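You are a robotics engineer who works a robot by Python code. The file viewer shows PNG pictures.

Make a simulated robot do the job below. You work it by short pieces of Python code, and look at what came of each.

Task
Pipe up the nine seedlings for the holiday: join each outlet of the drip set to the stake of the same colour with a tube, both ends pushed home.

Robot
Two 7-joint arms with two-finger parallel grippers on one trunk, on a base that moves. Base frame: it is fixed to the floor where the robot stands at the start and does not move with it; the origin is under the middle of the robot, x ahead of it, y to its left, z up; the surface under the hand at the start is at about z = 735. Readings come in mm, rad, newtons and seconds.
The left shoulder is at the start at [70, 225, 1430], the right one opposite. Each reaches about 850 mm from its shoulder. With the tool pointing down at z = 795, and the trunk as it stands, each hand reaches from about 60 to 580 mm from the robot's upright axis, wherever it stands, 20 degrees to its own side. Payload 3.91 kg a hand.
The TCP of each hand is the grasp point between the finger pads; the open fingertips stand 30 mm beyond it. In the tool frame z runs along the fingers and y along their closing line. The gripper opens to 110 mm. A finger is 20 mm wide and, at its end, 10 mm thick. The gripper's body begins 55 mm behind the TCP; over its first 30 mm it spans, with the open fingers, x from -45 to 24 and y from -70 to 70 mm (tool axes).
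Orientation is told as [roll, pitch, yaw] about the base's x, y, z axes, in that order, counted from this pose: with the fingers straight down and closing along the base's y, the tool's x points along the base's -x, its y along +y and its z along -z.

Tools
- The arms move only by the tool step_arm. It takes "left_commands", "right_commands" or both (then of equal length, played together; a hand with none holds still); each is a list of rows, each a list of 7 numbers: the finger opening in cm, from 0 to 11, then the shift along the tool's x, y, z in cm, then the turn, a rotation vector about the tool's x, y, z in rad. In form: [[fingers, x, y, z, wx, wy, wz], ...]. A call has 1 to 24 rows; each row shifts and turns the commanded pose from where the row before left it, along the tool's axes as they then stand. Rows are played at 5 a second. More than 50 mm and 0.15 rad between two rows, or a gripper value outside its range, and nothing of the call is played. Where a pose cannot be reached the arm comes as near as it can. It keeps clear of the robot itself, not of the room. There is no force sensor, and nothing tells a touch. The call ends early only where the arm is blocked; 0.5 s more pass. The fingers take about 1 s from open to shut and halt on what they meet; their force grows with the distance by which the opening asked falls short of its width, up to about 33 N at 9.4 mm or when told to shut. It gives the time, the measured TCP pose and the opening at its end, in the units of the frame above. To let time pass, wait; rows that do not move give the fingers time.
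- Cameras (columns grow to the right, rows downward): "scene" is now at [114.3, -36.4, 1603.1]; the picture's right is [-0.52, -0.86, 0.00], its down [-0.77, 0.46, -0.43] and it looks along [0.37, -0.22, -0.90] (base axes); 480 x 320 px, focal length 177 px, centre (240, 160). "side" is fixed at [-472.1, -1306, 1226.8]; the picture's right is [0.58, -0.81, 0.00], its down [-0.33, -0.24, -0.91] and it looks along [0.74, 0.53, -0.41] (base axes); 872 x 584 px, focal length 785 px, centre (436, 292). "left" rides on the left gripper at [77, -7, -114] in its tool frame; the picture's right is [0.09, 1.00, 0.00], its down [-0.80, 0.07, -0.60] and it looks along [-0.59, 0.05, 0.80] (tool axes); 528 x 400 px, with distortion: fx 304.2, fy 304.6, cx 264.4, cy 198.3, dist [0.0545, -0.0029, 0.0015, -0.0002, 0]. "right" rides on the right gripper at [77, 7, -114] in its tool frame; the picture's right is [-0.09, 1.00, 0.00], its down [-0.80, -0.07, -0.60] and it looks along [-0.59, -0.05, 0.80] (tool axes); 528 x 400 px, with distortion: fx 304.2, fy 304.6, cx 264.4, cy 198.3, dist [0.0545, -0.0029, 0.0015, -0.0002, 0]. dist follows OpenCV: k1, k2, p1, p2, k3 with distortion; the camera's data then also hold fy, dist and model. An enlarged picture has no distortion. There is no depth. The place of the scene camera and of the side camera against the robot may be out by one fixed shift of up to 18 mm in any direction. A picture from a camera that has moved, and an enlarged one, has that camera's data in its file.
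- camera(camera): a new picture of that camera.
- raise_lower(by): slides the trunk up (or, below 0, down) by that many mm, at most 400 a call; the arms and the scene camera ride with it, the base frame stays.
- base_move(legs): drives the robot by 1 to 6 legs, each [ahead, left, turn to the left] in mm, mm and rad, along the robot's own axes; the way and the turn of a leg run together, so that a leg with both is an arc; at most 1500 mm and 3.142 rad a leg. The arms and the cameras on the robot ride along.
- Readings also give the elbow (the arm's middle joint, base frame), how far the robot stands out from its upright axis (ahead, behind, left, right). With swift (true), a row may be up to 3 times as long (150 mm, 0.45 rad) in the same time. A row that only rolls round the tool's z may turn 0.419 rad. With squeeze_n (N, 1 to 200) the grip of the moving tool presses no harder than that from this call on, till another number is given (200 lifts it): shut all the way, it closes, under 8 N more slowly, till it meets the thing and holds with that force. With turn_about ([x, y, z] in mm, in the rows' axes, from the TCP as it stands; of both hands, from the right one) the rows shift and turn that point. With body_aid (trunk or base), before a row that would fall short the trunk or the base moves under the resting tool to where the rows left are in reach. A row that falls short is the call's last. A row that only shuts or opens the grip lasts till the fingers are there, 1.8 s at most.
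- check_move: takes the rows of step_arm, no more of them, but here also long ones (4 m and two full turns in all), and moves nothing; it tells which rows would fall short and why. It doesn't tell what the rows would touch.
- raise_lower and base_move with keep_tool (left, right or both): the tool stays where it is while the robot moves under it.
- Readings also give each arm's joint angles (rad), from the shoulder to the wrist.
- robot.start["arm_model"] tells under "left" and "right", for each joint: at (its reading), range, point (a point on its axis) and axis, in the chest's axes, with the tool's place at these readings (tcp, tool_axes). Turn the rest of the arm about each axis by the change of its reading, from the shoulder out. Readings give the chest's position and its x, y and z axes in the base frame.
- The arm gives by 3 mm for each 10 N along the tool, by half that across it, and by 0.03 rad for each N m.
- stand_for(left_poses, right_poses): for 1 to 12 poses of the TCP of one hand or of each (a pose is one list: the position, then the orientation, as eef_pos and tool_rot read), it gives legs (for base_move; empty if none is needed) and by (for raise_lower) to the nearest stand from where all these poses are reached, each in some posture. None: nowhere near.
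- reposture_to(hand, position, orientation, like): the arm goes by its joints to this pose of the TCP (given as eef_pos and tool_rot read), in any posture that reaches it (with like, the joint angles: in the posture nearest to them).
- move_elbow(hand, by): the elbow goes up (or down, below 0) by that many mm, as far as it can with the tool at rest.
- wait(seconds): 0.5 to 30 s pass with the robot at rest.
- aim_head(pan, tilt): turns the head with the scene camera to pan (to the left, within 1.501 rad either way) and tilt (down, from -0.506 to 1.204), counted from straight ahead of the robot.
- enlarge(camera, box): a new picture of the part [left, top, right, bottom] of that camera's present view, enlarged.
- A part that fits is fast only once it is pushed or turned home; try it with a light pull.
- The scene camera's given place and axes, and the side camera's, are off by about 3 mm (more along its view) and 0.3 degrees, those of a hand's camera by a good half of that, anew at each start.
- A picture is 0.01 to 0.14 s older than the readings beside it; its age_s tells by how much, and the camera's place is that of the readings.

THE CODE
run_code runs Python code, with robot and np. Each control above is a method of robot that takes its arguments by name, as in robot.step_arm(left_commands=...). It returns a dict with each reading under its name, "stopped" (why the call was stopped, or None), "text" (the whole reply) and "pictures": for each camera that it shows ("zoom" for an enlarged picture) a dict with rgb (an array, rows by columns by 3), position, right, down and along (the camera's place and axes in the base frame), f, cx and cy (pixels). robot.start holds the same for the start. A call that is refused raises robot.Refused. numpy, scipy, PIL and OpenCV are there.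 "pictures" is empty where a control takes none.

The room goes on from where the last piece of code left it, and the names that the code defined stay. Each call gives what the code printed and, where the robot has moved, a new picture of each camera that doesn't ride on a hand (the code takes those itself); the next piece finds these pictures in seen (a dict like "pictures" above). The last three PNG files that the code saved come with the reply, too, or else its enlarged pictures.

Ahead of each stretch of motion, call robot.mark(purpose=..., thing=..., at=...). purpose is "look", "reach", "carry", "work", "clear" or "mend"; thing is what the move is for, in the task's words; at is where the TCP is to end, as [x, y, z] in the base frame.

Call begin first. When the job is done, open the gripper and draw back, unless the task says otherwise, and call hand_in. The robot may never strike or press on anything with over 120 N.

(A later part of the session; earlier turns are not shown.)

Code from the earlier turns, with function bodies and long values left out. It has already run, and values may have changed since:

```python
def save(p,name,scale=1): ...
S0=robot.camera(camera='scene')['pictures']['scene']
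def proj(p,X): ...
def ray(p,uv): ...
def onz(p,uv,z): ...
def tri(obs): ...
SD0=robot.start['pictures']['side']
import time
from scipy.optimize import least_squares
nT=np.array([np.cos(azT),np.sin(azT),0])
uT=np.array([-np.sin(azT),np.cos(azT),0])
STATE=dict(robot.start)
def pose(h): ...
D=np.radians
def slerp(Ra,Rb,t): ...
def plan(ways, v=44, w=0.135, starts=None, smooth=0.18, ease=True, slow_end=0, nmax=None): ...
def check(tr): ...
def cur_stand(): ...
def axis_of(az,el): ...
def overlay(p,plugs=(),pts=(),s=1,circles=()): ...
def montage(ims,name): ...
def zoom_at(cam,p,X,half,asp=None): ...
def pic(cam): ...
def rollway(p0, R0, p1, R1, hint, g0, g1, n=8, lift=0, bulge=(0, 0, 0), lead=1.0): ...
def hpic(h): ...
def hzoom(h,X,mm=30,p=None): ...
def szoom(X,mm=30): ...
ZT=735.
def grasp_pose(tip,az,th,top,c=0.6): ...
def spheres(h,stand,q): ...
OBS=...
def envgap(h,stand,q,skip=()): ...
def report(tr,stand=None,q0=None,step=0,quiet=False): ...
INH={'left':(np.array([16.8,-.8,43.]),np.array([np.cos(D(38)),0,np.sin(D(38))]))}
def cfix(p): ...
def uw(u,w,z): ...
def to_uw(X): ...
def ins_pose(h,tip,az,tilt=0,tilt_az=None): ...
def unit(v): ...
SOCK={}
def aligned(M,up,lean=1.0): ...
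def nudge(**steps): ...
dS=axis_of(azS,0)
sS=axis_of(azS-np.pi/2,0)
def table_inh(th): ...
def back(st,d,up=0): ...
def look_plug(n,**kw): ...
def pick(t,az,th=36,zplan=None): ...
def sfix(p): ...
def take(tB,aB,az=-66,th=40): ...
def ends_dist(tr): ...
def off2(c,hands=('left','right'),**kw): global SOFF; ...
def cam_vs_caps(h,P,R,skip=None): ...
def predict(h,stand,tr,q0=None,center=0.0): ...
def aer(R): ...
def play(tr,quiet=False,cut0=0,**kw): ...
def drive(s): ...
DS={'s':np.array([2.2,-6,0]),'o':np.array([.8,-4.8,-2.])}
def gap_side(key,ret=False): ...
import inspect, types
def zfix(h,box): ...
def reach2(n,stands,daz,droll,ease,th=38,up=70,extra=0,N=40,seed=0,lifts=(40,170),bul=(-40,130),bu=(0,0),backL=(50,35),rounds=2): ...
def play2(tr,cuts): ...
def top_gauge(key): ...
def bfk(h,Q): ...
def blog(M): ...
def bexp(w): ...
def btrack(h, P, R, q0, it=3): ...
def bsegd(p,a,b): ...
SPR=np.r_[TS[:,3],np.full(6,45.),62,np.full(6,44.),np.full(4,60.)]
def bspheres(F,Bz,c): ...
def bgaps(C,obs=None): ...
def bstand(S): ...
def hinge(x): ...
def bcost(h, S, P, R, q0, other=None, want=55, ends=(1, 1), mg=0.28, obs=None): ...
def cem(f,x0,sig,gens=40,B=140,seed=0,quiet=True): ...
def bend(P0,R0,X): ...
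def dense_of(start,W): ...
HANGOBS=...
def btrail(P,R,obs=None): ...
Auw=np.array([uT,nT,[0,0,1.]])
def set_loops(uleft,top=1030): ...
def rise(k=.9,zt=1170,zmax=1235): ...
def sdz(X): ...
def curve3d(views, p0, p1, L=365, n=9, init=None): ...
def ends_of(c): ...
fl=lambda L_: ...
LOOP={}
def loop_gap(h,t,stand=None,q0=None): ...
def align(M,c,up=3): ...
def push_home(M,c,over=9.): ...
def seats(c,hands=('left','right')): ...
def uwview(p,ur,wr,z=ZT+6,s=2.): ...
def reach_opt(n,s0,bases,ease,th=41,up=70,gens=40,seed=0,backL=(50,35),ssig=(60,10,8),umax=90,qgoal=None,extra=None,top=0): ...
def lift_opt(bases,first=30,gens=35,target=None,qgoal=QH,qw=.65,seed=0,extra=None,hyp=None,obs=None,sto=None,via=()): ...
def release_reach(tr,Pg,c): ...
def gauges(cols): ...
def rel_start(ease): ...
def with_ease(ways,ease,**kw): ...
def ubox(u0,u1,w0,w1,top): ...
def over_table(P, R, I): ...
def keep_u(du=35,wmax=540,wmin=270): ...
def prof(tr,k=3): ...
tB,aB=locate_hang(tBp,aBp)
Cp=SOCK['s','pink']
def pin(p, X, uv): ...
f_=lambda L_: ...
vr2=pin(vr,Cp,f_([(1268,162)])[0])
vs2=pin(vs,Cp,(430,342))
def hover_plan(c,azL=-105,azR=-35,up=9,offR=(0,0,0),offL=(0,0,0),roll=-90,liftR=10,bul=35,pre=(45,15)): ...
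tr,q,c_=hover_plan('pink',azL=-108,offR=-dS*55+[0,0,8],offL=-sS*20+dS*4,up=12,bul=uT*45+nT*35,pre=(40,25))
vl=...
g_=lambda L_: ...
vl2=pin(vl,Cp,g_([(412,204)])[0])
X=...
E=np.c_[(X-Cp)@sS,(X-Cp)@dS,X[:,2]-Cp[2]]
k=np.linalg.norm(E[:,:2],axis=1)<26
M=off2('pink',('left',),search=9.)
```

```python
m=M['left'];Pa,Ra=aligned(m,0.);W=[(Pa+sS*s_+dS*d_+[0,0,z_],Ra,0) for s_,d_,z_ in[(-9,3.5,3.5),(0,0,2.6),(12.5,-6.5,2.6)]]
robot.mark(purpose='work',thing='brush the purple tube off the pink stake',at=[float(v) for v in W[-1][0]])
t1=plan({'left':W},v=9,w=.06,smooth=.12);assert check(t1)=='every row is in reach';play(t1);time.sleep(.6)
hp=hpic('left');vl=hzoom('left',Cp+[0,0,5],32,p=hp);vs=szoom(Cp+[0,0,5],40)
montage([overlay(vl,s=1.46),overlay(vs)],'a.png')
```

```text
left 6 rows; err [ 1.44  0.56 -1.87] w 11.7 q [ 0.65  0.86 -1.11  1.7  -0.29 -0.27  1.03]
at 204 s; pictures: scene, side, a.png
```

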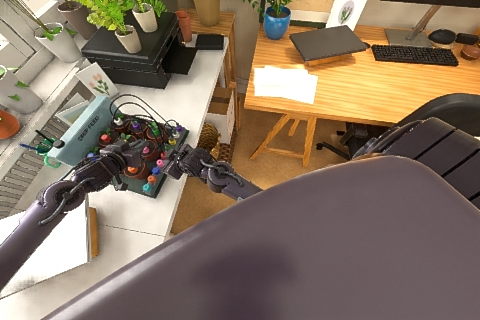

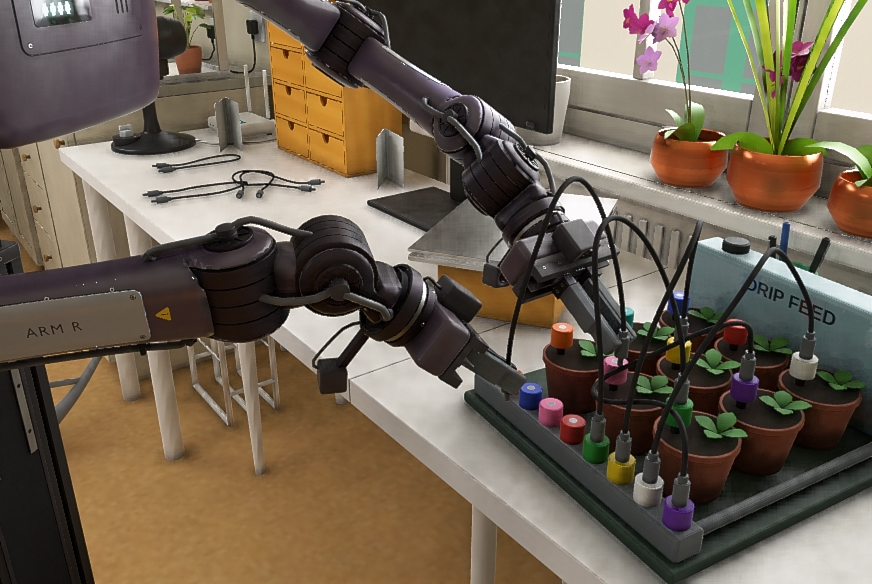

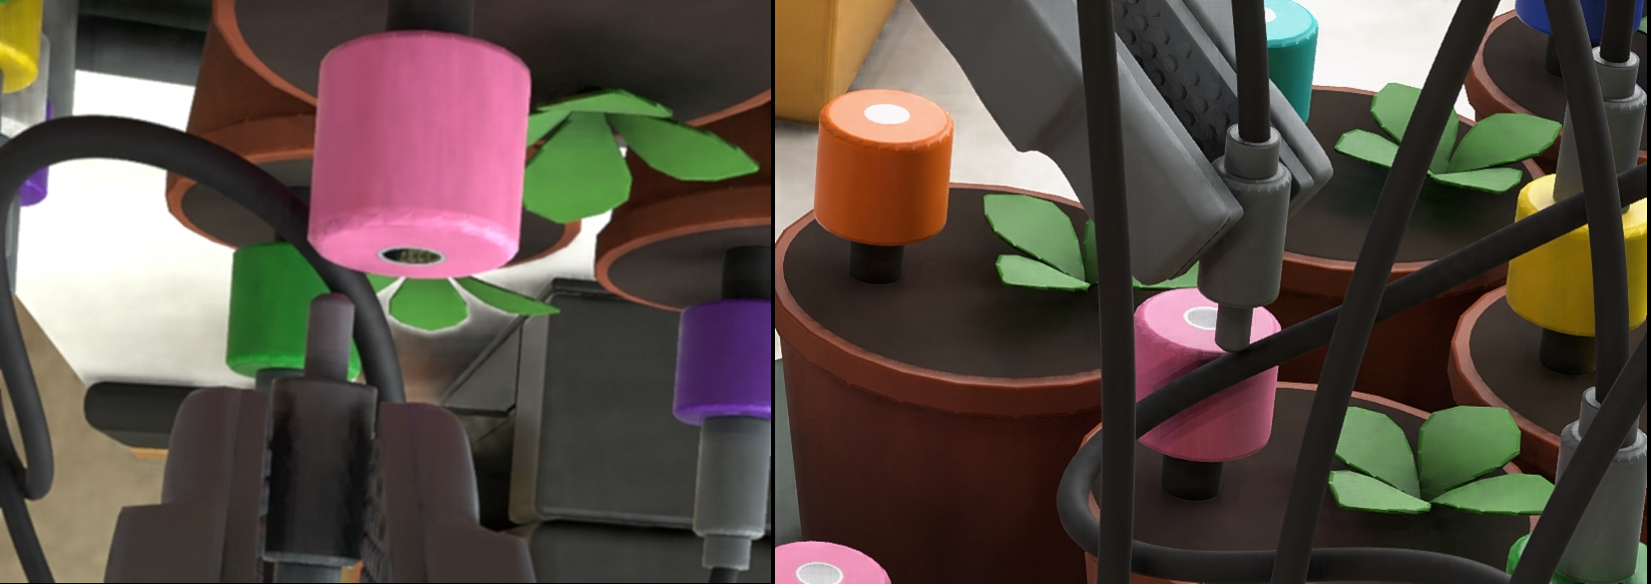

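```python
robot.mark(purpose='carry',thing='tube to the pink stake',at=[float(v) for v in Pa+[0,0,3]])
t2=plan({'left':[(Pa+[0,0,3.],Ra,0)]},starts={'left':t1['left'][-1]},v=9,w=.06);play(t2);time.sleep(.5)
M=off2('pink',('left',))
```

```text
left 3 rows; err [0.8  1.76 0.03] w 11.7 q [ 0.63  0.9  -1.11  1.72 -0.29 -0.25  1.03]
left ('s', 'pink') to mouth [ 1.47 -0.08 -3.89] miss 0.01 lean [0.34 0.26] inh [15.99  0.34 44.49] th 34.1 
   mouth-SOCK [ 2.48 -7.9  -1.67] side moved [ 0.16 -0.16  0.18] soff [-0.21  8.52  0.64] (None, 0.08, 0.98) (0.98, 0.09, 0.99) (0.93, 0.02, 0.24) (None, 0.08, -0.22)
at 205 s; pictures: scene, side, a.png
```

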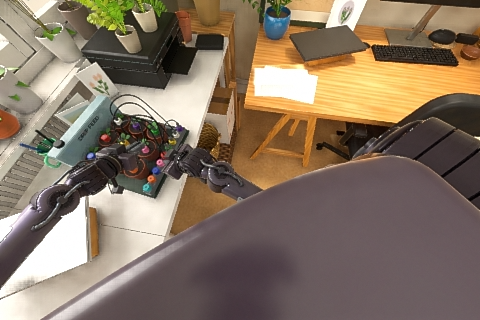

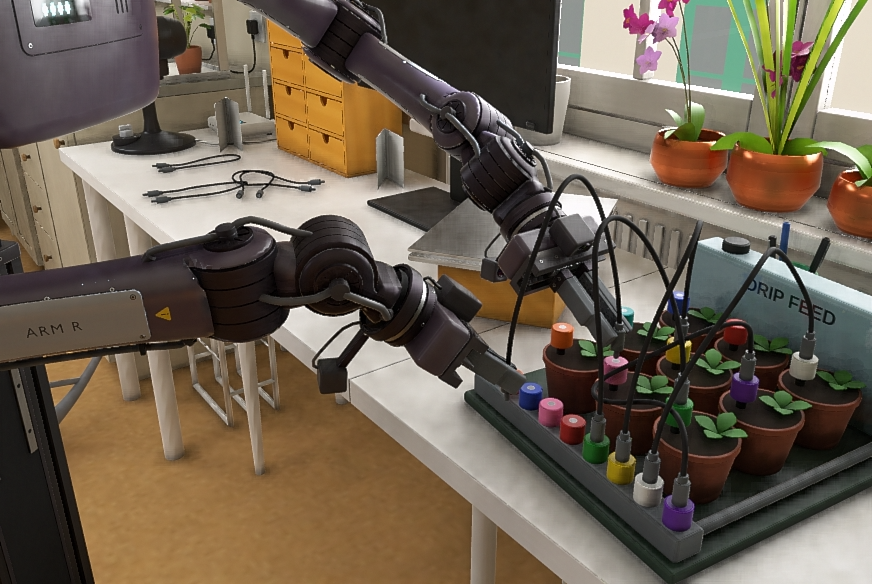

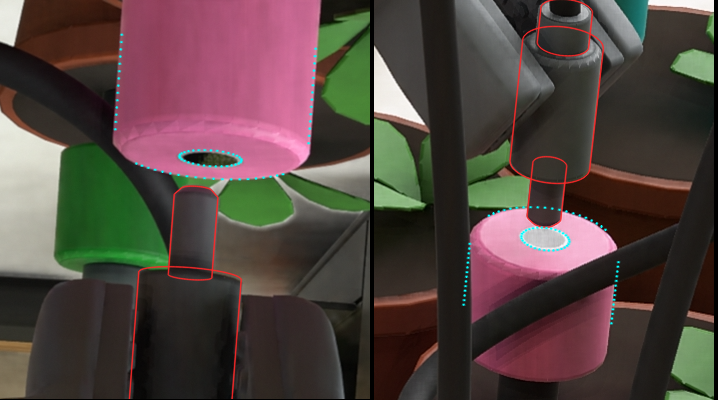

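```python
push_home(M,'pink',9.)
print({h:pose(h)[0]-m['P']-m['d'] for h,m in M.items()})
```

```text
left gauge -0.05 78 11.7
{'left': array([ -0.55,   0.88, -11.9 ])}
at 206 s; pictures: scene, side, a.png
```

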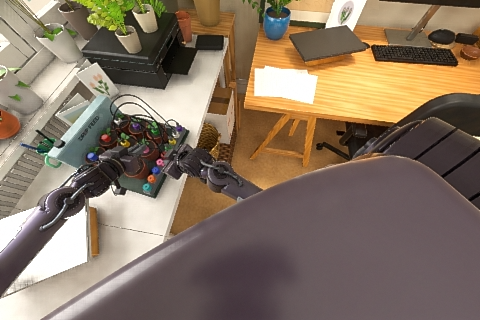

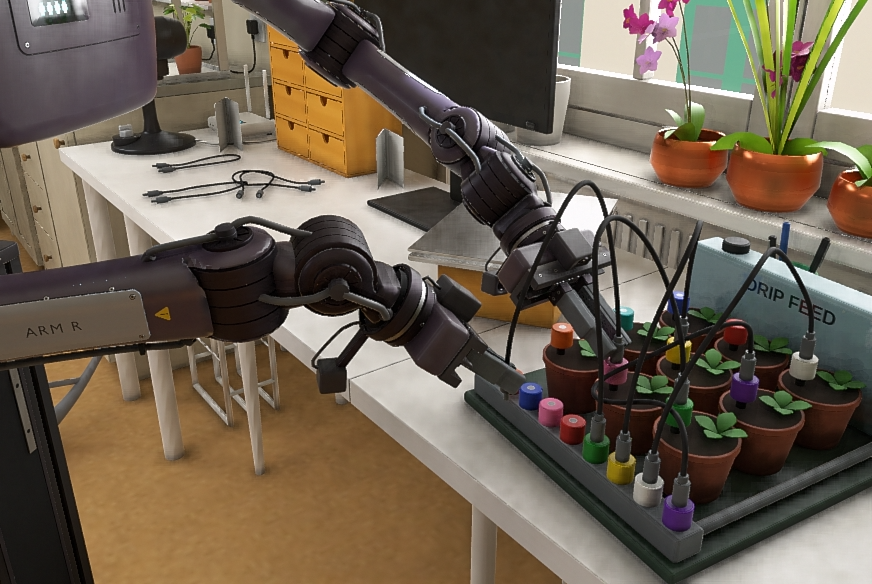

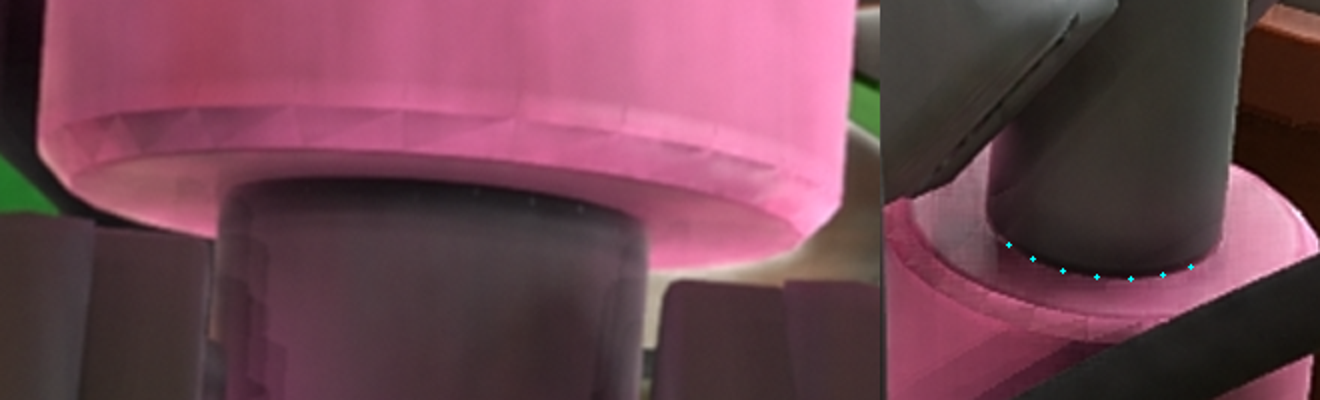

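```python
def left_off_right_on(c,azR=-35,up=9,over=9.):
    ease=dict(left=over);st=rel_start(ease);a=back(st['left'],50,35);Pr,Rr=ins_pose('right',SOCK['o',c]+DS['o']+[0,0,up],D(azR))
    tr=with_ease({'left':[a,(a[0]+uT*30+dS*15+[0,0,15],a[1],26)],'right':[(st['right'][0]*.7+Pr*.3+[0,0,3],slerp(st['right'][1],Rr,.5),0),(Pr,Rr,0)]},ease,v=30,slow_end=1)
    q=report(tr);c_=check(tr);print(loop_gap('right',tr['right']));assert c_=='every row is in reach' and q['info']['gap']>15,c_
    robot.mark(purpose='carry',thing='tube to the %s outlet'%c,at=[float(v) for v in Pr]);play(tr);time.sleep(.4)
left_off_right_on('pink');M=off2('pink',('right',))
```

```text
left 9 rows; end q [ 0.59  1.2  -1.03  1.97 -0.32 -0.17  1.16] err 0.0 margin 0.54@9 cam 161@5 env 16 pots@0
right 9 rows; end q [-0.03 -0.1  -0.53  1.62  0.04 -0.78 -0.14] err 0.1 margin 0.30@9 cam 124@5 env 73 pots@9
  arm gap 45@5 end 62
{'green': (36, 9, 36), 'purple': (11, 9, 11)}
left 9 rows; err [ 0.29 -0.16  1.46] w 26.8 q [ 0.62  1.21 -1.04  1.99 -0.33 -0.19  1.18]
right 9 rows; err [ 1.   -0.27 -0.12] w 11.4 q [-0.02 -0.1  -0.53  1.62  0.06 -0.77 -0.14]
right ('o', 'pink') to mouth [-1.25  0.36 -7.01] miss 0.18 lean [-0.21 -0.08] inh [19.58 -0.09 40.62] th 39.7 
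   mouth-SOCK [ 1.94 -5.29 -2.55] side moved [ 0.05 -0.03  0.05] soff [-1.43  5.49  2.06] (None, 0.05, 0.99) (0.98, 0.08, 1.0) (0.8, 0.03, 0.11) (None, 0.05, -0.0)
at 209 s; pictures: scene, side, a.png
```

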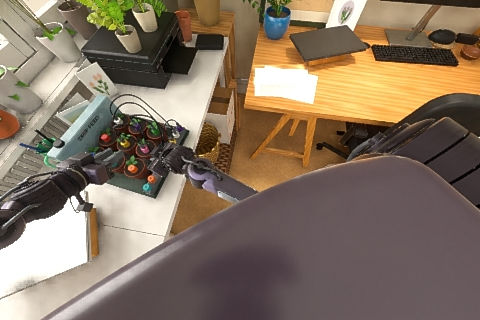

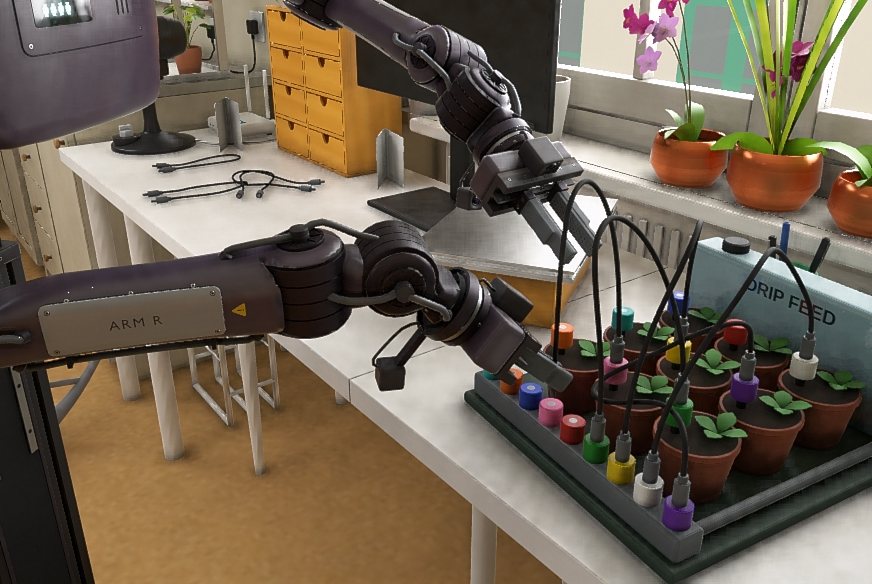

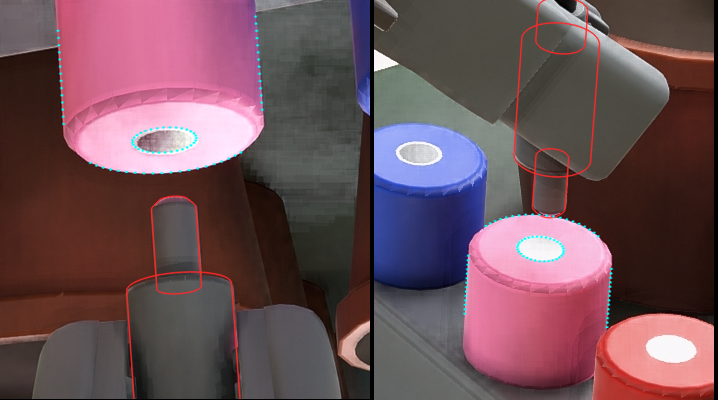

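```python
push_home(M,'pink',9.)
print({h:pose(h)[0]-m['P']-m['d'] for h,m in M.items()});print(gap_side(('s','pink'))[:2])
sd_=pic('side');z=zoom_at('side',sd_,uw(650,550,950),110);save(z,'b.png');zF=z
```

```text
right gauge 1.00 56 11.4
{'right': array([  0.94,   1.66, -10.81])}
(np.float64(-0.09999999999999876), 101)
at 211 s; pictures: scene, side, a.png, b.png
```

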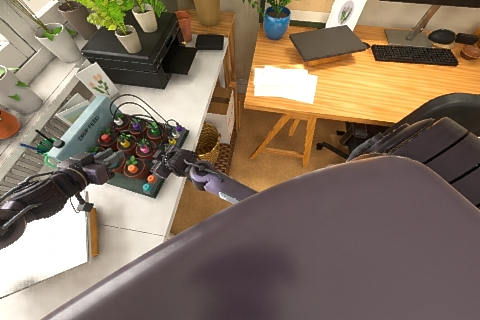

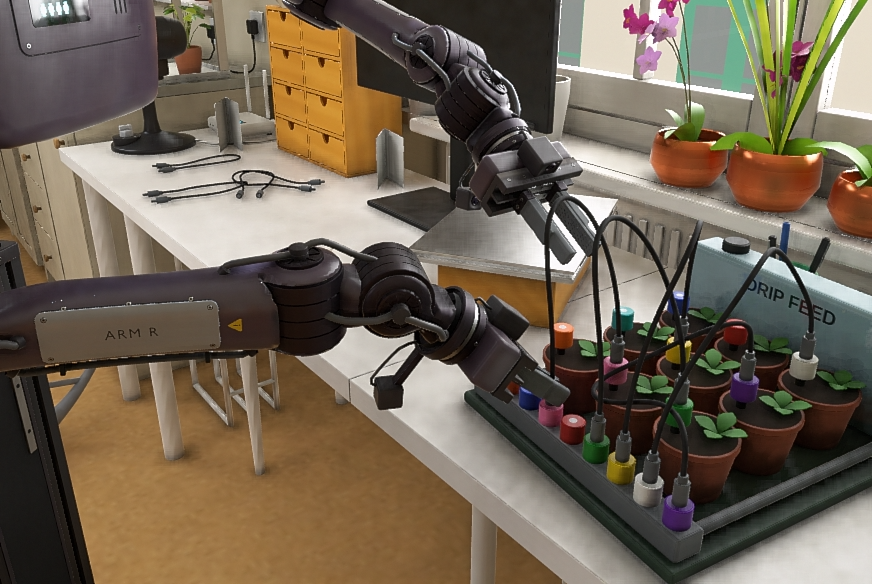

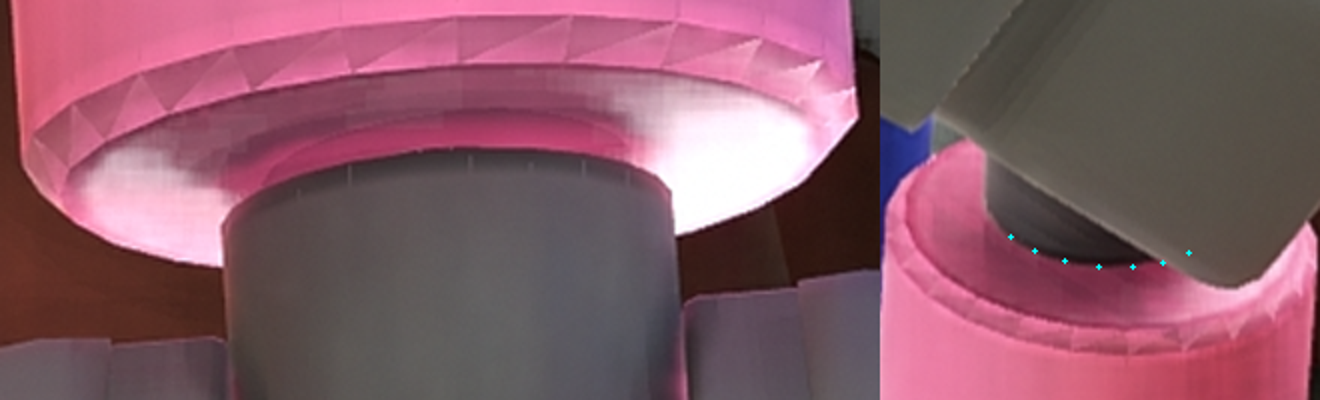

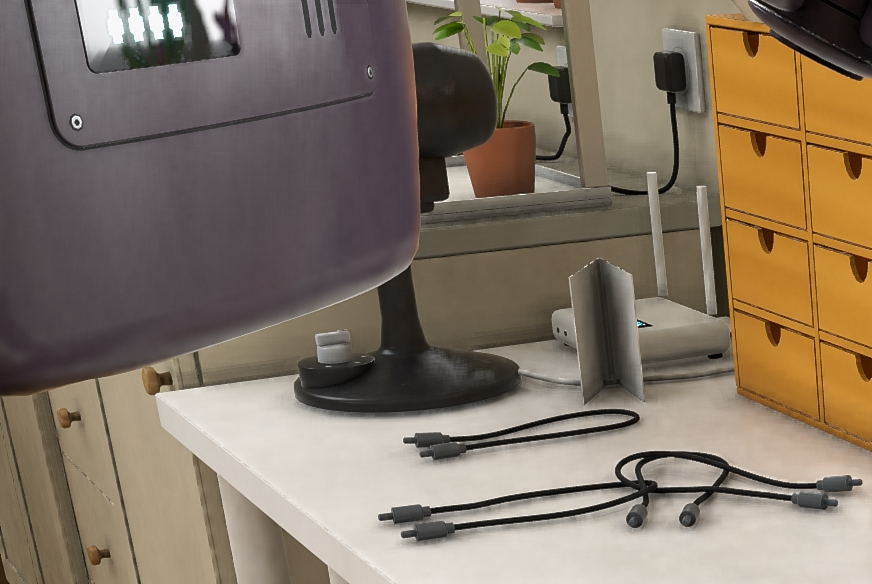

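```python
nudge(right=[([0,0,-2.5],0),([0,0,-1.5],0)]);time.sleep(.4);seats('pink',('right',))
```

```text
right gauge -0.20 67 11.4
at 211 s; pictures: scene, side, a.png
```

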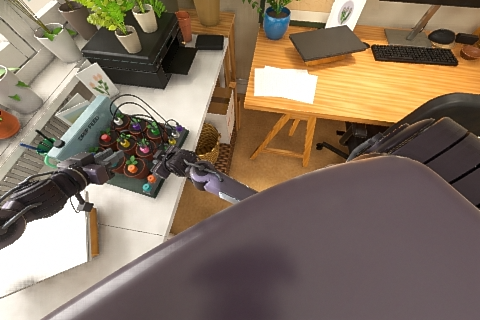

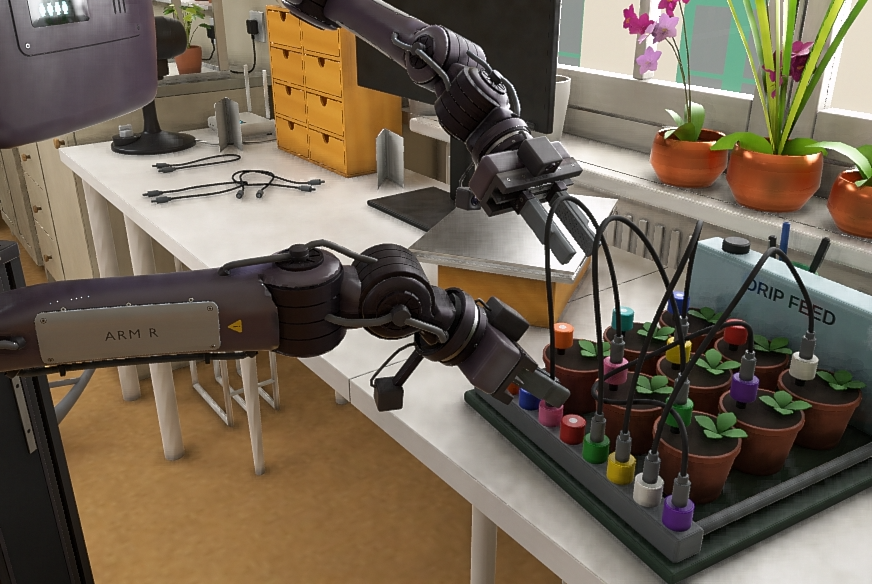

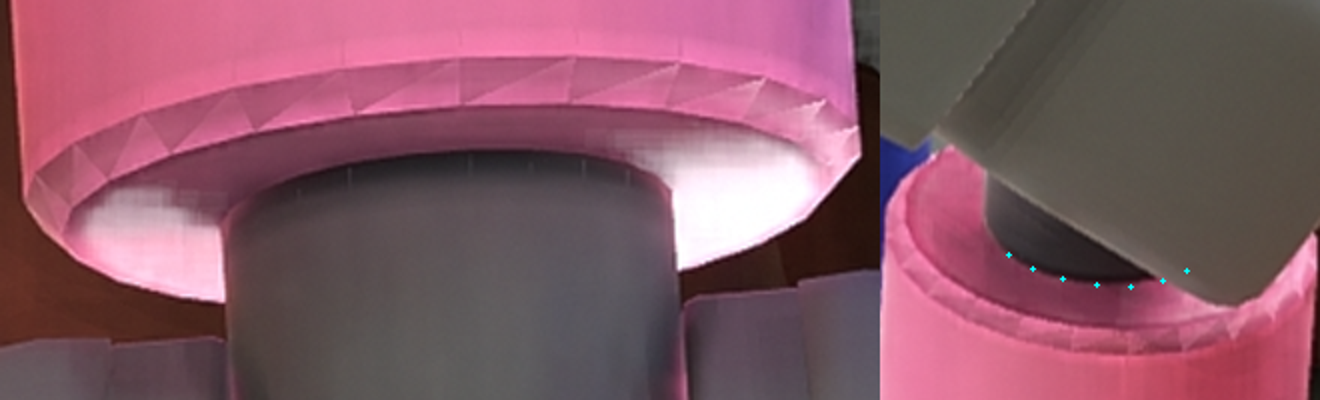

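```python
for uv in[(293,392),(522,372),(408,410),(585,403),(645,402),(598,385)]: print(uv,to_uw(onz(zF,uv,ZT+3)).round())
Cf=uw(660,560,950)
def crop(p,X,half,s):
    u=proj(p,X)[0];im=overlay(p,s=s);x,y=int(u[0]*s),int(u[1]*s);h=int(half*s);return np.pad(im,((h,h),(h,h),(0,0)))[y:y+2*h,x:x+2*h],(u-half)
a,oa=crop(SD0,Cf,110,3);b,ob=crop(S0,Cf,110,3);print(oa,ob);montage([a,b],'a.png')
```

```text
(293, 392) [732. 467. 738.]
(522, 372) [682. 679. 738.]
(408, 410) [595. 535. 738.]
(585, 403) [522. 680. 738.]
(645, 402) [491. 728. 738.]
(598, 385) [583. 719. 738.]
[ 32.69 -46.56] [-54.43  55.95]
at 211 s; pictures: a.png
```

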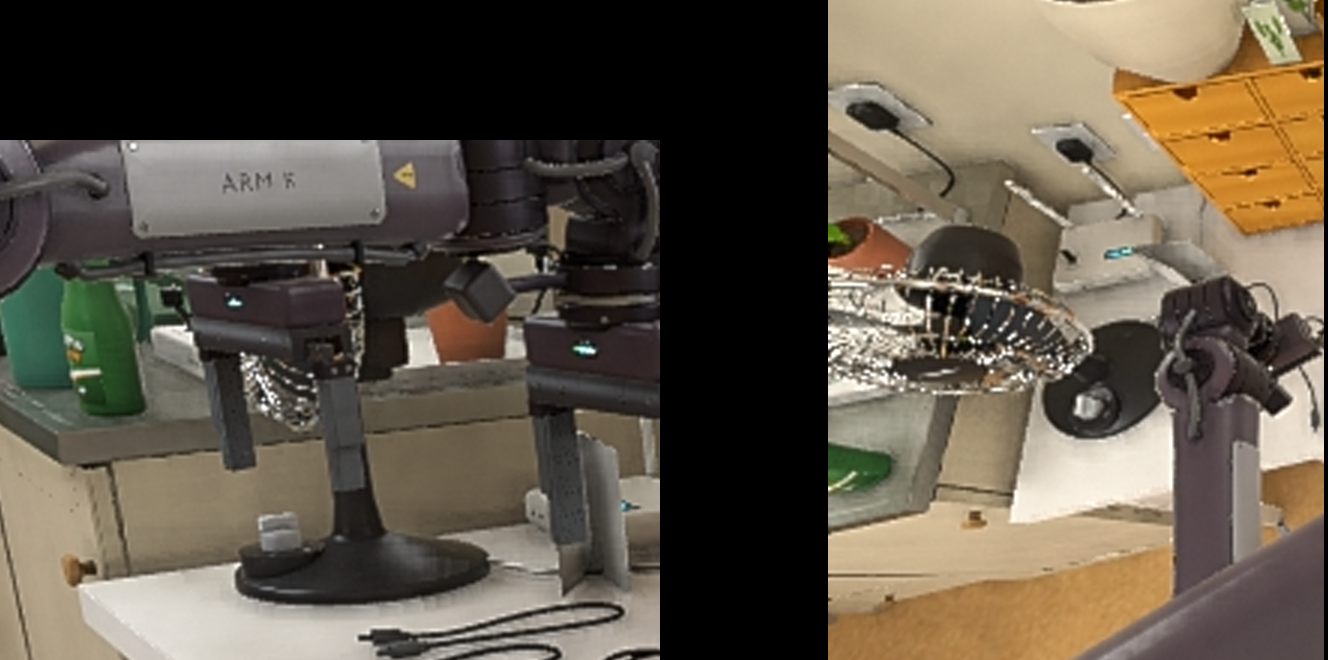

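```python
for nm,(x,y) in dict(cage_right=(1093,340),hub=(950,372),motor=(965,228),cage_front=(960,393)).items():
    uv=((x-664)/3+ob[0],y/3+ob[1]);print(nm,[to_uw(onz(S0,uv,z_)).round() for z_ in(1030,1080,1130)])
uv=(305/3+oa[0],432/3+oa[1]);r_=ray(SD0,uv);print('cage bottom',[to_uw(SD0['position']+r_*((u_-SD0['position']@uT)/(r_@uT))).round() for u_ in(650,700)])
uv=((1210-664)/3+ob[0],80/3+ob[1]);print('pot rim',[to_uw(onz(S0,uv,z_)).round() for z_ in(1100,1200,1300)])
```

```text
cage_right [array([ 464.,  467., 1030.]), array([ 424.,  437., 1080.]), array([ 384.,  407., 1130.])]
hub [array([ 617.,  461., 1030.]), array([ 563.,  432., 1080.]), array([ 509.,  402., 1130.])]
motor [array([ 647.,  668., 1030.]), array([ 590.,  620., 1080.]), array([ 534.,  573., 1130.])]
cage_front [array([ 600.,  432., 1030.]), array([ 547.,  405., 1080.]), array([ 495.,  378., 1130.])]
cage bottom [array([650., 525., 872.]), array([700., 538., 863.])]
pot rim [array([ 308.,  783., 1100.]), array([ 247.,  652., 1200.]), array([ 186.,  520., 1300.])]
at 211 s; pictures: none, as the robot has not moved
```

```python
for n_,hs in dict(fanA=(162,58,60),fanB=(148,58,105),fanC=(118,58,140),fanD=(70,58,162)).items(): OBS[n_]=(uw(622,487,1025),Auw,np.array(hs,float))
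OBS['fanM']=(uw(640,600,1025),Auw,np.array([65,75,75.]));OBS['fanS']=(uw(700,570,760),Auw,np.array([112,112,25.]))
OBS['pot']=(uw(300,880,1300),Auw,np.array([170,120,200.]))
HANGOBS['fan']=(uw(622,487,1025),Auw,np.array([135,58,162.]))
_bcost=bcost
def bcost(h,S,P,R,q0,*a,**kw):
    c,I=_bcost(h,S,P,R,q0,*a,**kw);S=np.atleast_2d(np.array(S,float));d=(np.linalg.norm(I['C'][:,:,:40,:2]-S[:,None,None,:2],axis=3)-SPR[:40]).min((1,2));I['trunk']=d
    return c+(hinge(290-d)/20)**2,I
t0=time.time();EASE=dict(right=12.5)
tr,sP,Pg,Rg,c_=reach_opt('T1l',(0,50,-68),[[0.,1.6,-1.5,1.2,-0.7,0.85,1.95]],EASE,gens=50);print(time.time()-t0)
```

```text
cost 19.4 rows 17.8 err 0.0 marg 0.39 cam 136 gap 55 arm 104 sweep 74 stand [-57.  78.] -72 pick q [-0.01  1.33 -1.95  0.69 -0.22  1.18  2.24] err 0.0 m 0.56 cam 119 gap 16
left 22 rows; end q [ 0.18  1.56 -1.97  0.93 -0.59  1.1   1.9 ] err 0.0 margin 0.39@8 cam 136@22 env 55 laptop@11
right 22 rows; end q [-0.64  0.07 -0.59  2.19  0.55 -0.3  -0.04] err 0.1 margin 0.30@1 cam 126@5 env 54 pots@0
  arm gap 73@2 end 303
every row is in reach {'left': (15.87524282574465, 'fanA'), 'right': (214.1874487911008, 'table')}
[array([-856.,  528.,  945.]), array([-752.,  542.,  941.]), array([-612.,  544.,  939.]), array([-475.,  538.,  919.]), array([-339.,  524.,  888.]), array([-203.,  502.,  860.]), array([-77., 478., 838.])] {'green': (98, 0, 520), 'purple': (86, 3, 597)}
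41.57326793670654
at 211 s; pictures: scene, side
```

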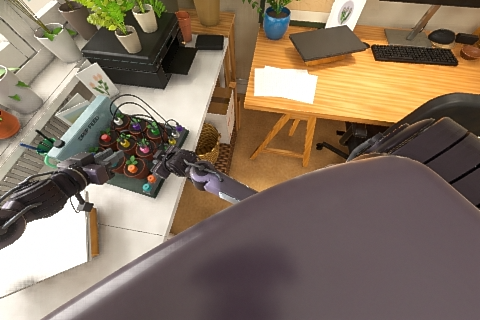

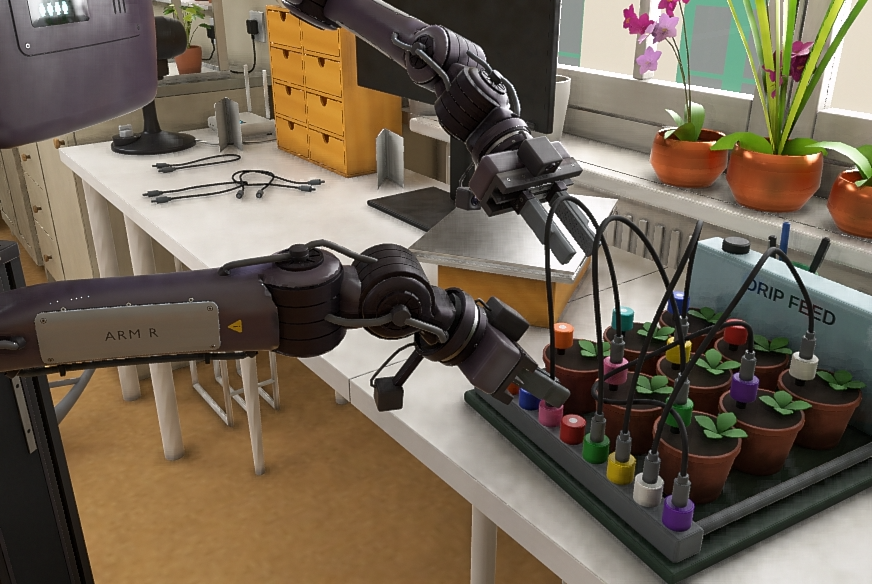

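```python
src=inspect.getsource(reach_opt).replace("Pg+[0,0,up]","Pg+hov").replace("Pg+np.array([0,0,up])*np.array([1,.5,0])[:,None]","Pg+np.array([hov,[0,0,28.],[0,0,0]])").replace("top=0):","top=0,hov=None):\n    hov=np.array([0,0,up],float) if hov is None else hov").replace("ZT+105-Pp","ZT+95-Pp")
open('reach_opt_src.py','w').write(src);exec(compile(src,'reach_opt_src.py','exec'))
t0=time.time();tr,sP,Pg,Rg,c_=reach_opt('T1l',(-30,55,-70),[[0.,1.6,-1.5,1.2,-0.7,0.85,1.95]],EASE,gens=45,hov=-uT*55+[0,0,58]);print(time.time()-t0)
qe=report(tr,quiet=True)['left'];Q=predict('left',sP,[(Pg+v,Rg,0) for v in(-uT*55+[0,0,58],np.array([0,0,28.]),np.zeros(3))],qe)
for q in Q: print(q.round(2),envgap('left',sP,q[:7],('table',)))
```

```text
cost 15.1 rows 17.0 err 0.0 marg 0.38 cam 143 gap 55 arm 104 sweep 72 stand [-44.  78.] -73 pick q [-0.02  1.35 -1.91  0.75 -0.23  1.15  2.24] err 0.0 m 0.61 cam 120 gap 24
left 21 rows; end q [ 0.27  1.63 -1.84  1.12 -0.79  0.93  1.88] err 0.0 margin 0.38@8 cam 143@21 env 56 laptop@10
right 21 rows; end q [-0.64  0.07 -0.59  2.19  0.55 -0.3  -0.04] err 0.1 margin 0.30@1 cam 126@5 env 54 pots@0
  arm gap 73@2 end 303
every row is in reach {'left': (58.35696787318365, 'fanB'), 'right': (216.93421638317446, 'table')}
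[array([-856.,  528.,  945.]), array([-742.,  543.,  950.]), array([-603.,  541.,  941.]), array([-467.,  535.,  917.]), array([-332.,  522.,  883.]), array([-200.,  493.,  846.]), array([-120.,  471.,  823.])] {'green': (98, 0, 520), 'purple': (86, 3, 597)}
38.46515941619873
[  0.27   1.63  -1.84   1.12  -0.79   0.93   1.88   0.     0.     0.67 142.98] (58.35696787318358, 'fanB')
[  0.05   1.46  -1.94   0.87  -0.34   1.11   2.14   0.01   0.     0.62 125.72] (23.978461671729654, 'fanA')
[ -0.02   1.35  -1.91   0.75  -0.24   1.15   2.23   0.07   0.     0.66 120.61] (28.02094817186925, 'frame1')
at 211 s; pictures: scene, side
```

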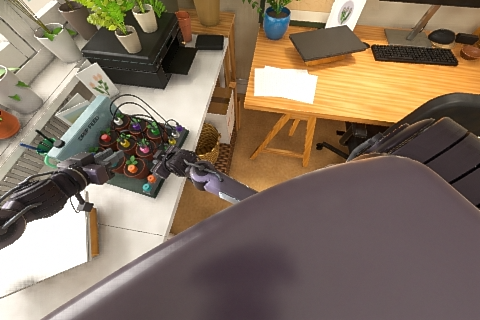

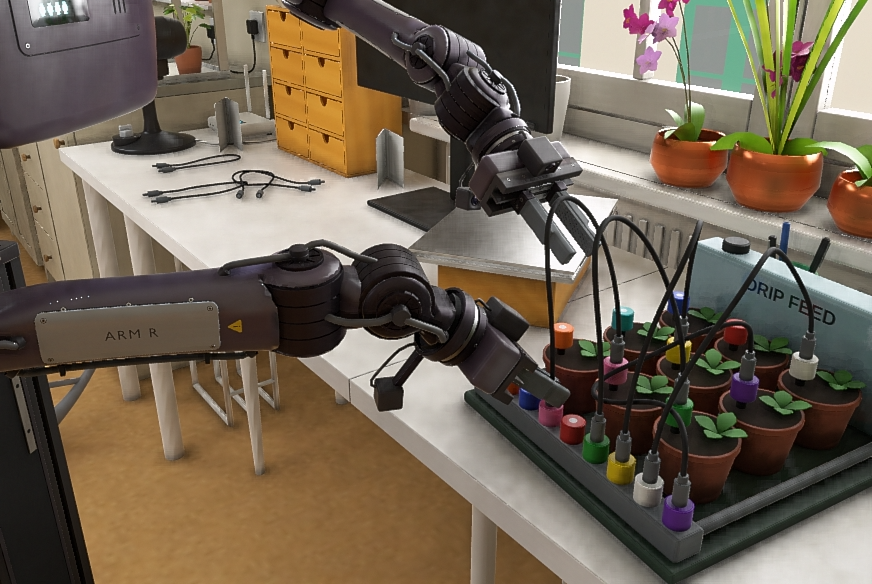

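```python
sd_=pic('side')
for uv in[(175,457),(130,398),(258,472),(230,425),(275,405)]: print(uv,to_uw(onz(sd_,uv,0)).round())
print(STATE['stands out'],robot.start.get('stands out'))
inh0=INH['left'];INH['left']=table_inh(41)
def keep_low(P,R,I):
    U=P@uT;Wd=P@nT;low=np.clip((1085-P[:,:,2])/50,0,1);return ((low*hinge(275-U)).max(1)/15)**2+(hinge(Wd.max(1)-620)/20)**2+(hinge(330-Wd.min(1))/20)**2
lift_opt([[0.94,0.53,-1.4,2.19,0.84,-0.97,-1.12]],extra=lambda P,R,I:rise(.9,1130)(P,R,I)+keep_low(P,R,I),hyp=(sP,Q[-1,:7],Pg,Rg),gens=45,qw=.9,first=15,via=[(Pg-uT*60+[0,0,50],Rg,0)]);INH['left']=inh0
```

```text
(175, 457) [378. 412.   0.]
(130, 398) [741. 405.   0.]
(258, 472) [191. 559.   0.]
(230, 425) [434. 586.   0.]
(275, 405) [454. 732.   0.]
[567.0, 265.0, 575.0, 284.0] [528.0, 265.0, 281.0, 335.0]
code130:5: RuntimeWarning: invalid value encountered in arcsin
  el=np.degrees(np.arcsin(ex[...,2]))
cost 28.1 rows 36.9 err 0.0 marg 0.11 cam 133 gap 64 arm 129 trail 40 exit 30 [ 1.03  0.55 -1.49  2.18  0.86 -0.99 -1.05]
[array([364., 532., 815.]), array([398., 544., 873.]), array([384., 562., 939.]), array([ 313.,  589., 1012.]), array([ 195.,  617., 1077.]), array([  56.,  634., 1121.]), array([ -79.,  629., 1137.]), array([-194.,  598., 1132.]), array([-285.,  545., 1124.]), array([-359.,  482., 1131.]), array([-424.,  415., 1158.]), array([-483.,  349., 1190.])]
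at 211 s; pictures: none, as the robot has not moved
```

```python
def release_reach(tr,Pg,c,ease):
    h0=next(iter(ease));robot.mark(purpose='clear',thing='tube end in the %s %s'%(c,'stake and outlet' if len(ease)>1 else 'outlet'),at=[float(v) for v in tr[h0][3][0]])
    play({h:tr[h][:4] for h in ease},quiet=True)
    robot.mark(purpose='reach',thing='tube end on the table',at=[float(v) for v in Pg])
    play({h:t[3:] for h,t in tr.items()})
release_reach(tr,Pg,'pink',EASE);drive(sP);time.sleep(.4)
tP,azP,im=look_plug('T1l');montage([im,overlay(hpic('left'))],'a.png');gauges(['pink'])
sd_=pic('side');zF=zoom_at('side',sd_,uw(520,550,920),95);save(zF,'b.png');scF=pic('scene')
```

```text
left 18 rows; err [ 1.53  0.8  -1.1 ] w 29.5 q [ 0.24  1.64 -1.79  1.12 -0.83  0.92  1.85]
right 18 rows; err [ 1.16 -2.79  6.54] w 42.7 q [-0.61  0.1  -0.61  2.21  0.6  -0.36 -0.05]
base None [ -44.99   74.49 1251.6 ] -72.5 t 220.3
T1l [596.54 250.36 741.68] moved [-4.74 -0.58 -1.32] az 159.5 el 4.3 (np.float64(0.77), 0.04, 1.0)
o pink -0.05 83; s pink -0.1 99;
at 220 s; pictures: scene, side, a.png, b.png
```

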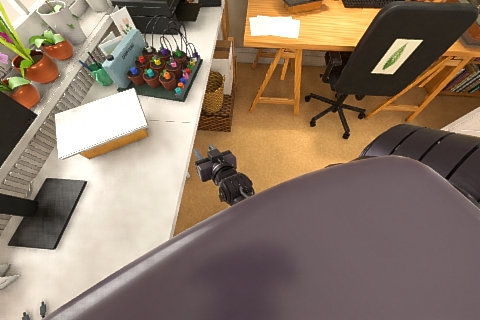

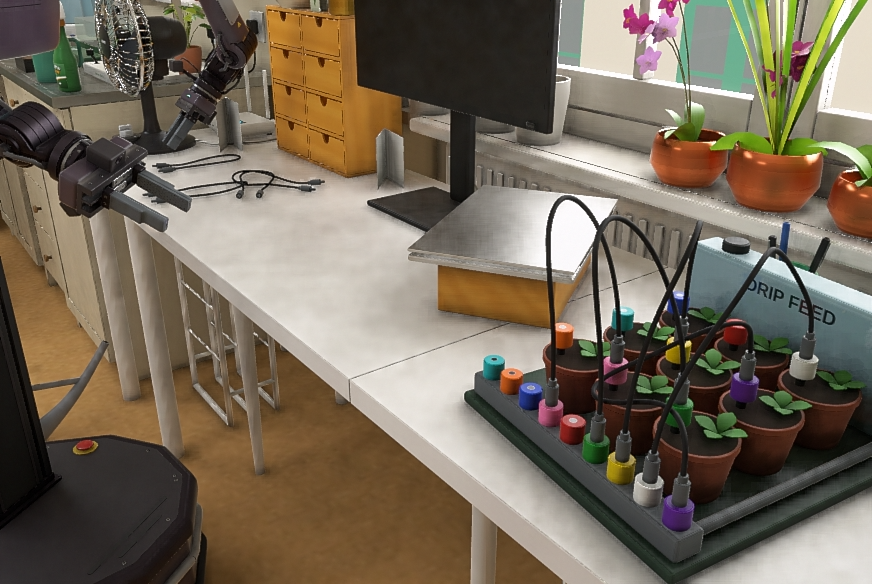

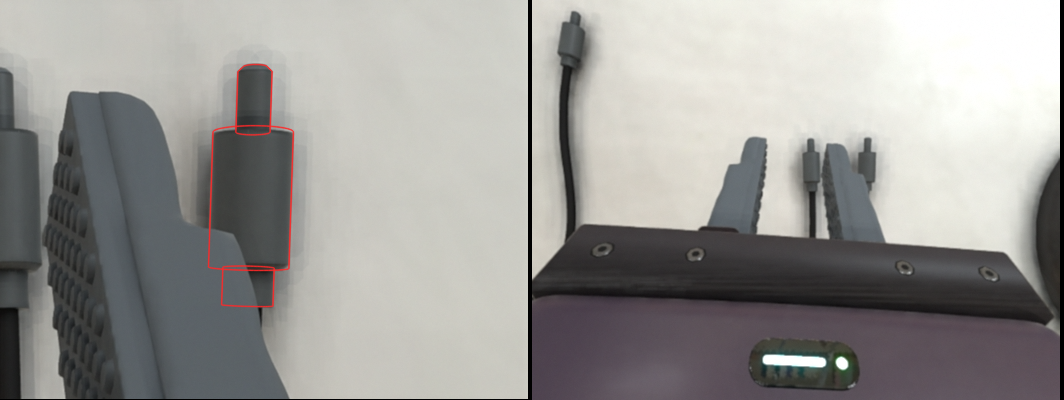

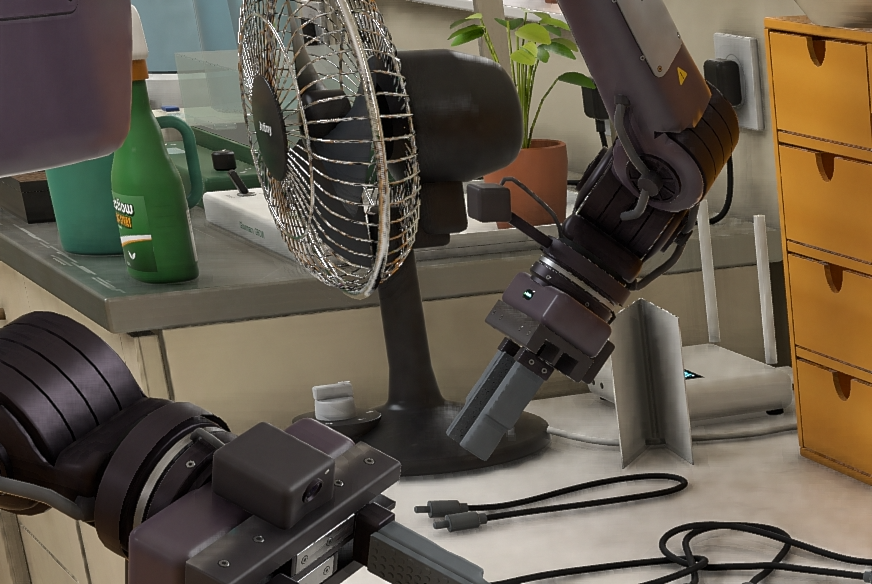

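```python
s0=lambda x,y:((x-664)/3+ob[0],y/3+ob[1])
hub,e=tri([(sfix(zF),(266,128)),(cfix(S0),s0(950,372))]);print(to_uw(hub),e)
def rim(x,ph=np.linspace(0,2*np.pi,240)):
    n=axis_of(x[3],x[4]);a=unit(np.cross(n,[0,0,1.]));b=np.cross(n,a);return x[:3]+x[5]*(np.cos(ph)[:,None]*a+np.sin(ph)[:,None]*b)
obsr=[(sfix(zF),[(340,0),(360,50),(375,110),(384,170),(385,230),(378,275),(366,295)]),(cfix(S0),[s0(1093,340),s0(1075,312),s0(1030,292),s0(960,278),s0(880,272)])]
def res(x):
    X=rim(x);r=[np.linalg.norm(proj(p,X)-np.array(u),axis=1).min()*((x[:3]-p['position'])@p['along'])/p['f'] for p,U in obsr for u in U]
    n=axis_of(x[3],x[4]);d=hub-x[:3];return np.r_[r,(d-n*(d@n))*.7]
sol=least_squares(res,np.r_[hub+nT*55,D(162),0,160],x_scale=[10,10,10,.1,.1,10],diff_step=1e-3);x=sol.x;print(to_uw(x[:3]),np.degrees(x[3:5]),x[5],np.abs(sol.fun).max())
n=axis_of(x[3],x[4]);CAGE=np.concatenate([rim(np.r_[x[:3]+n*k,x[3:5],x[5]*f]) for k,f in[(0,1),(22,.95),(42,.8),(55,.5),(-22,.97),(-40,.85),(-48,.5)]])
montage([overlay(sfix(zF),pts=list(CAGE[::8]))],'a.png')
def cage_gap(q,stand=None): C,r=spheres('left',stand or cur_stand(),q);return float((np.linalg.norm(C[:,None]-CAGE[None],axis=2)-r[:,None]).min())
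P,R=grasp_pose(tP,azP,41,0,c=.2);Q=predict('left',cur_stand(),[(P+[0,0,k],R,0) for k in(58,25,0)]);print([(round(cage_gap(q[:7])),envgap('left',cur_stand(),q[:7],('table','fanA','fanB','fanC','fanD'))) for q in Q])
```

```text
[ 625.38  471.2  1008.29] [0.5076467820394741, 0.507646782039327]
[ 634.75  516.35 1016.88] [163.    -0.99] 137.85641350313315 5.614263453090858
[(62, (54.751588403318095, 'frame1')), (71, (40.84158234275644, 'frame1')), (81, (27.65673633596272, 'frame1'))]
at 220 s; pictures: a.png
```

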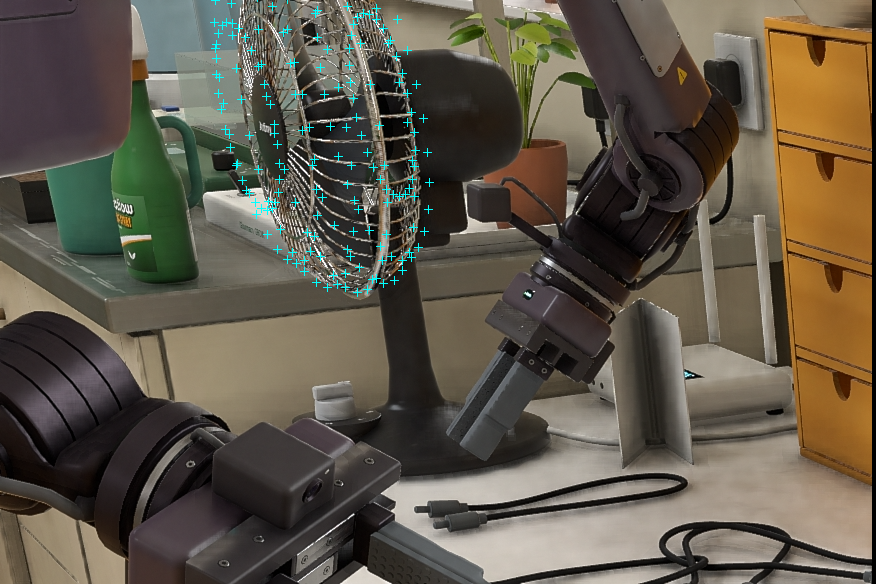

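```python
for n_,hs in dict(fanA=(146,50,55),fanB=(134,50,95),fanC=(106,50,128),fanD=(62,50,147)).items(): OBS[n_]=(uw(635,514,1015),Auw,np.array(hs,float))
OBS['frame1']=ubox(488,590,680,770,862);HANGOBS['frame1']=OBS['frame1'];HANGOBS['fan']=(uw(635,514,1015),Auw,np.array([135,50,150.]))
im=pick(tP,azP,th=41);montage([im],'a.png');print(STATE['left_gripper_width'])
P,R=pose('left')
def keep_low(P,R,I):
    U=P@uT;Wd=P@nT;low=np.clip((1085-P[:,:,2])/50,0,1);return ((low*hinge(300-U)).max(1)/15)**2+(hinge(Wd.max(1)-590)/20)**2+(hinge(330-Wd.min(1))/20)**2
def btrail(P,R,obs=None):
    ex=-(R@unit(INH['left'][1]));Bp=P+R@INH['left'][0]+ex*[75,75,0]-[0,0,320];Bp[...,2]=np.maximum(Bp[...,2],ZT);pen=np.zeros(P.shape[:2]);t=np.linspace(0,1,P.shape[1])
    for n,(c,A,hs) in (obs or HANGOBS).items():
        d=(abs((Bp-c)@A.T)-hs)[...,:2].max(-1);p=np.minimum(50-d,c[2]+hs[2]+25-Bp[...,2]);pen=np.maximum(pen,hinge(p-hinge(p[:,:1]-t*200)))
    el=np.degrees(np.arcsin(np.clip(ex[...,2],-1,1)))
    return (pen.max(1)/20)**2+(hinge(el.max(1)-30)/8)**2,pen.max(1),el.max(1)
t0=time.time();tr,c_=lift_opt([[0.94,0.53,-1.4,2.19,0.84,-0.97,-1.12]],extra=lambda P,R,I:rise(1.3,1130)(P,R,I)+keep_low(P,R,I),gens=70,qw=.9,first=25,via=[(P-uT*45+[0,0,85],R,0)]);print(time.time()-t0);prof(tr)
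```

```text
left 8 rows; err [-0.8   1.33  1.7 ] w 11.5 q [-0.08  1.36 -1.83  0.76 -0.28  1.16  2.21]
in hand [15.1  -0.18 43.94] vs [15.23  0.   44.25] (0.91, 0.03, 0.92)
11.5
cost 31.1 rows 37.5 err 0.8 marg 0.03 cam 129 gap 94 arm 127 trail 14 exit 33 [ 1.12  0.57 -1.56  2.18  0.86 -1.03 -0.97]
left 41 rows; end q [ 1.68  0.56 -2.03  2.19  0.75 -1.17 -0.4 ] err 0.9 margin 0.03@16 cam 103@41 env 39 pot@3
  arm gap 124@41 end 124
every row is in reach [array([425., 529., 764.]), array([387., 532., 868.]), array([388., 544., 951.]), array([ 366.,  557., 1025.]), array([ 306.,  574., 1080.]), array([ 217.,  590., 1106.]), array([ 126.,  599., 1113.]), array([  41.,  603., 1113.]), array([ -39.,  601., 1113.]), array([-116.,  592., 1116.]), array([-194.,  574., 1125.]), array([-282.,  536., 1144.]), array([-387.,  457., 1177.]), array([-464.,  371., 1190.])] [0, 3, 5, -3, -13, -12, 1, 17, 30, 33, 25, 10, -1, -1] {'left': (211.3809582498045, 'monitor'), 'right': (224.7604601043027, 'table')}
56.966275453567505
[425. 529. 764.] [159. -49. 180.] exit [-0.04  1.   -0.  ] [-0.08  1.34 -1.84  0.71 -0.28  1.18  2.22]
[387. 532. 868.] [149. -51. 174.] exit [-0.14  0.99  0.05] [ 0.41  1.8  -1.87  1.26 -0.95  0.76  1.76]
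[388. 544. 951.] [112. -51. 151.] exit [-0.48  0.87  0.09] [ 0.37  2.15 -1.62  1.7  -1.07  0.25  1.73]
[ 366.  557. 1025.] [ 85. -40. 144.] exit [-0.76  0.65 -0.05] [ 0.26  2.32 -1.39  2.01 -1.21 -0.08  1.71]
[ 306.  574. 1080.] [ 69. -31. 153.] exit [-0.92  0.3  -0.23] [ 0.16  2.42 -1.11  2.26 -1.4  -0.2   1.6 ]
[ 217.  590. 1106.] [ 57. -36. 167.] exit [-0.97 -0.09 -0.21] [ 0.14  2.52 -0.78  2.43 -1.44 -0.08  1.35]
[ 126.  599. 1113.] [ 43. -50. 175.] exit [-0.9  -0.43  0.01] [ 0.33  2.5  -0.56  2.48 -1.44  0.08  1.02]
[  41.  603. 1113.] [ 16. -65. 165.] exit [-0.69 -0.67  0.29] [ 0.58  2.35 -0.49  2.48 -1.4   0.18  0.75]
[ -39.  601. 1113.] [-45. -70. 117.] exit [-0.36 -0.79  0.49] [ 0.82  2.28 -0.62  2.47 -1.17  0.23  0.56]
[-116.  592. 1116.] [-84. -54.  88.] exit [ 0.02 -0.84  0.55] [ 1.04  2.24 -0.9   2.48 -0.82  0.2   0.4 ]
[-194.  574. 1125.] [-97. -32.  82.] exit [ 0.35 -0.83  0.43] [ 1.73  2.11 -1.62  2.48 -0.67  0.06  0.12]
[-282.  536. 1144.] [-100.   -8.   83.] exit [ 0.53 -0.83  0.18] [ 2.1   1.98 -2.35  2.48 -0.08 -0.12 -0.22]
[-387.  457. 1177.] [-97.   8.  85.] exit [ 0.51 -0.86 -0.03] [ 1.82  1.04 -2.46  2.36  1.04 -0.6  -0.47]
[-464.  371. 1190.] [-95.   3.  89.] exit [ 0.46 -0.89 -0.02] [ 1.73  0.61 -2.18  2.23  0.99 -1.08 -0.51]
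at 222 s; pictures: scene, side, a.png
```

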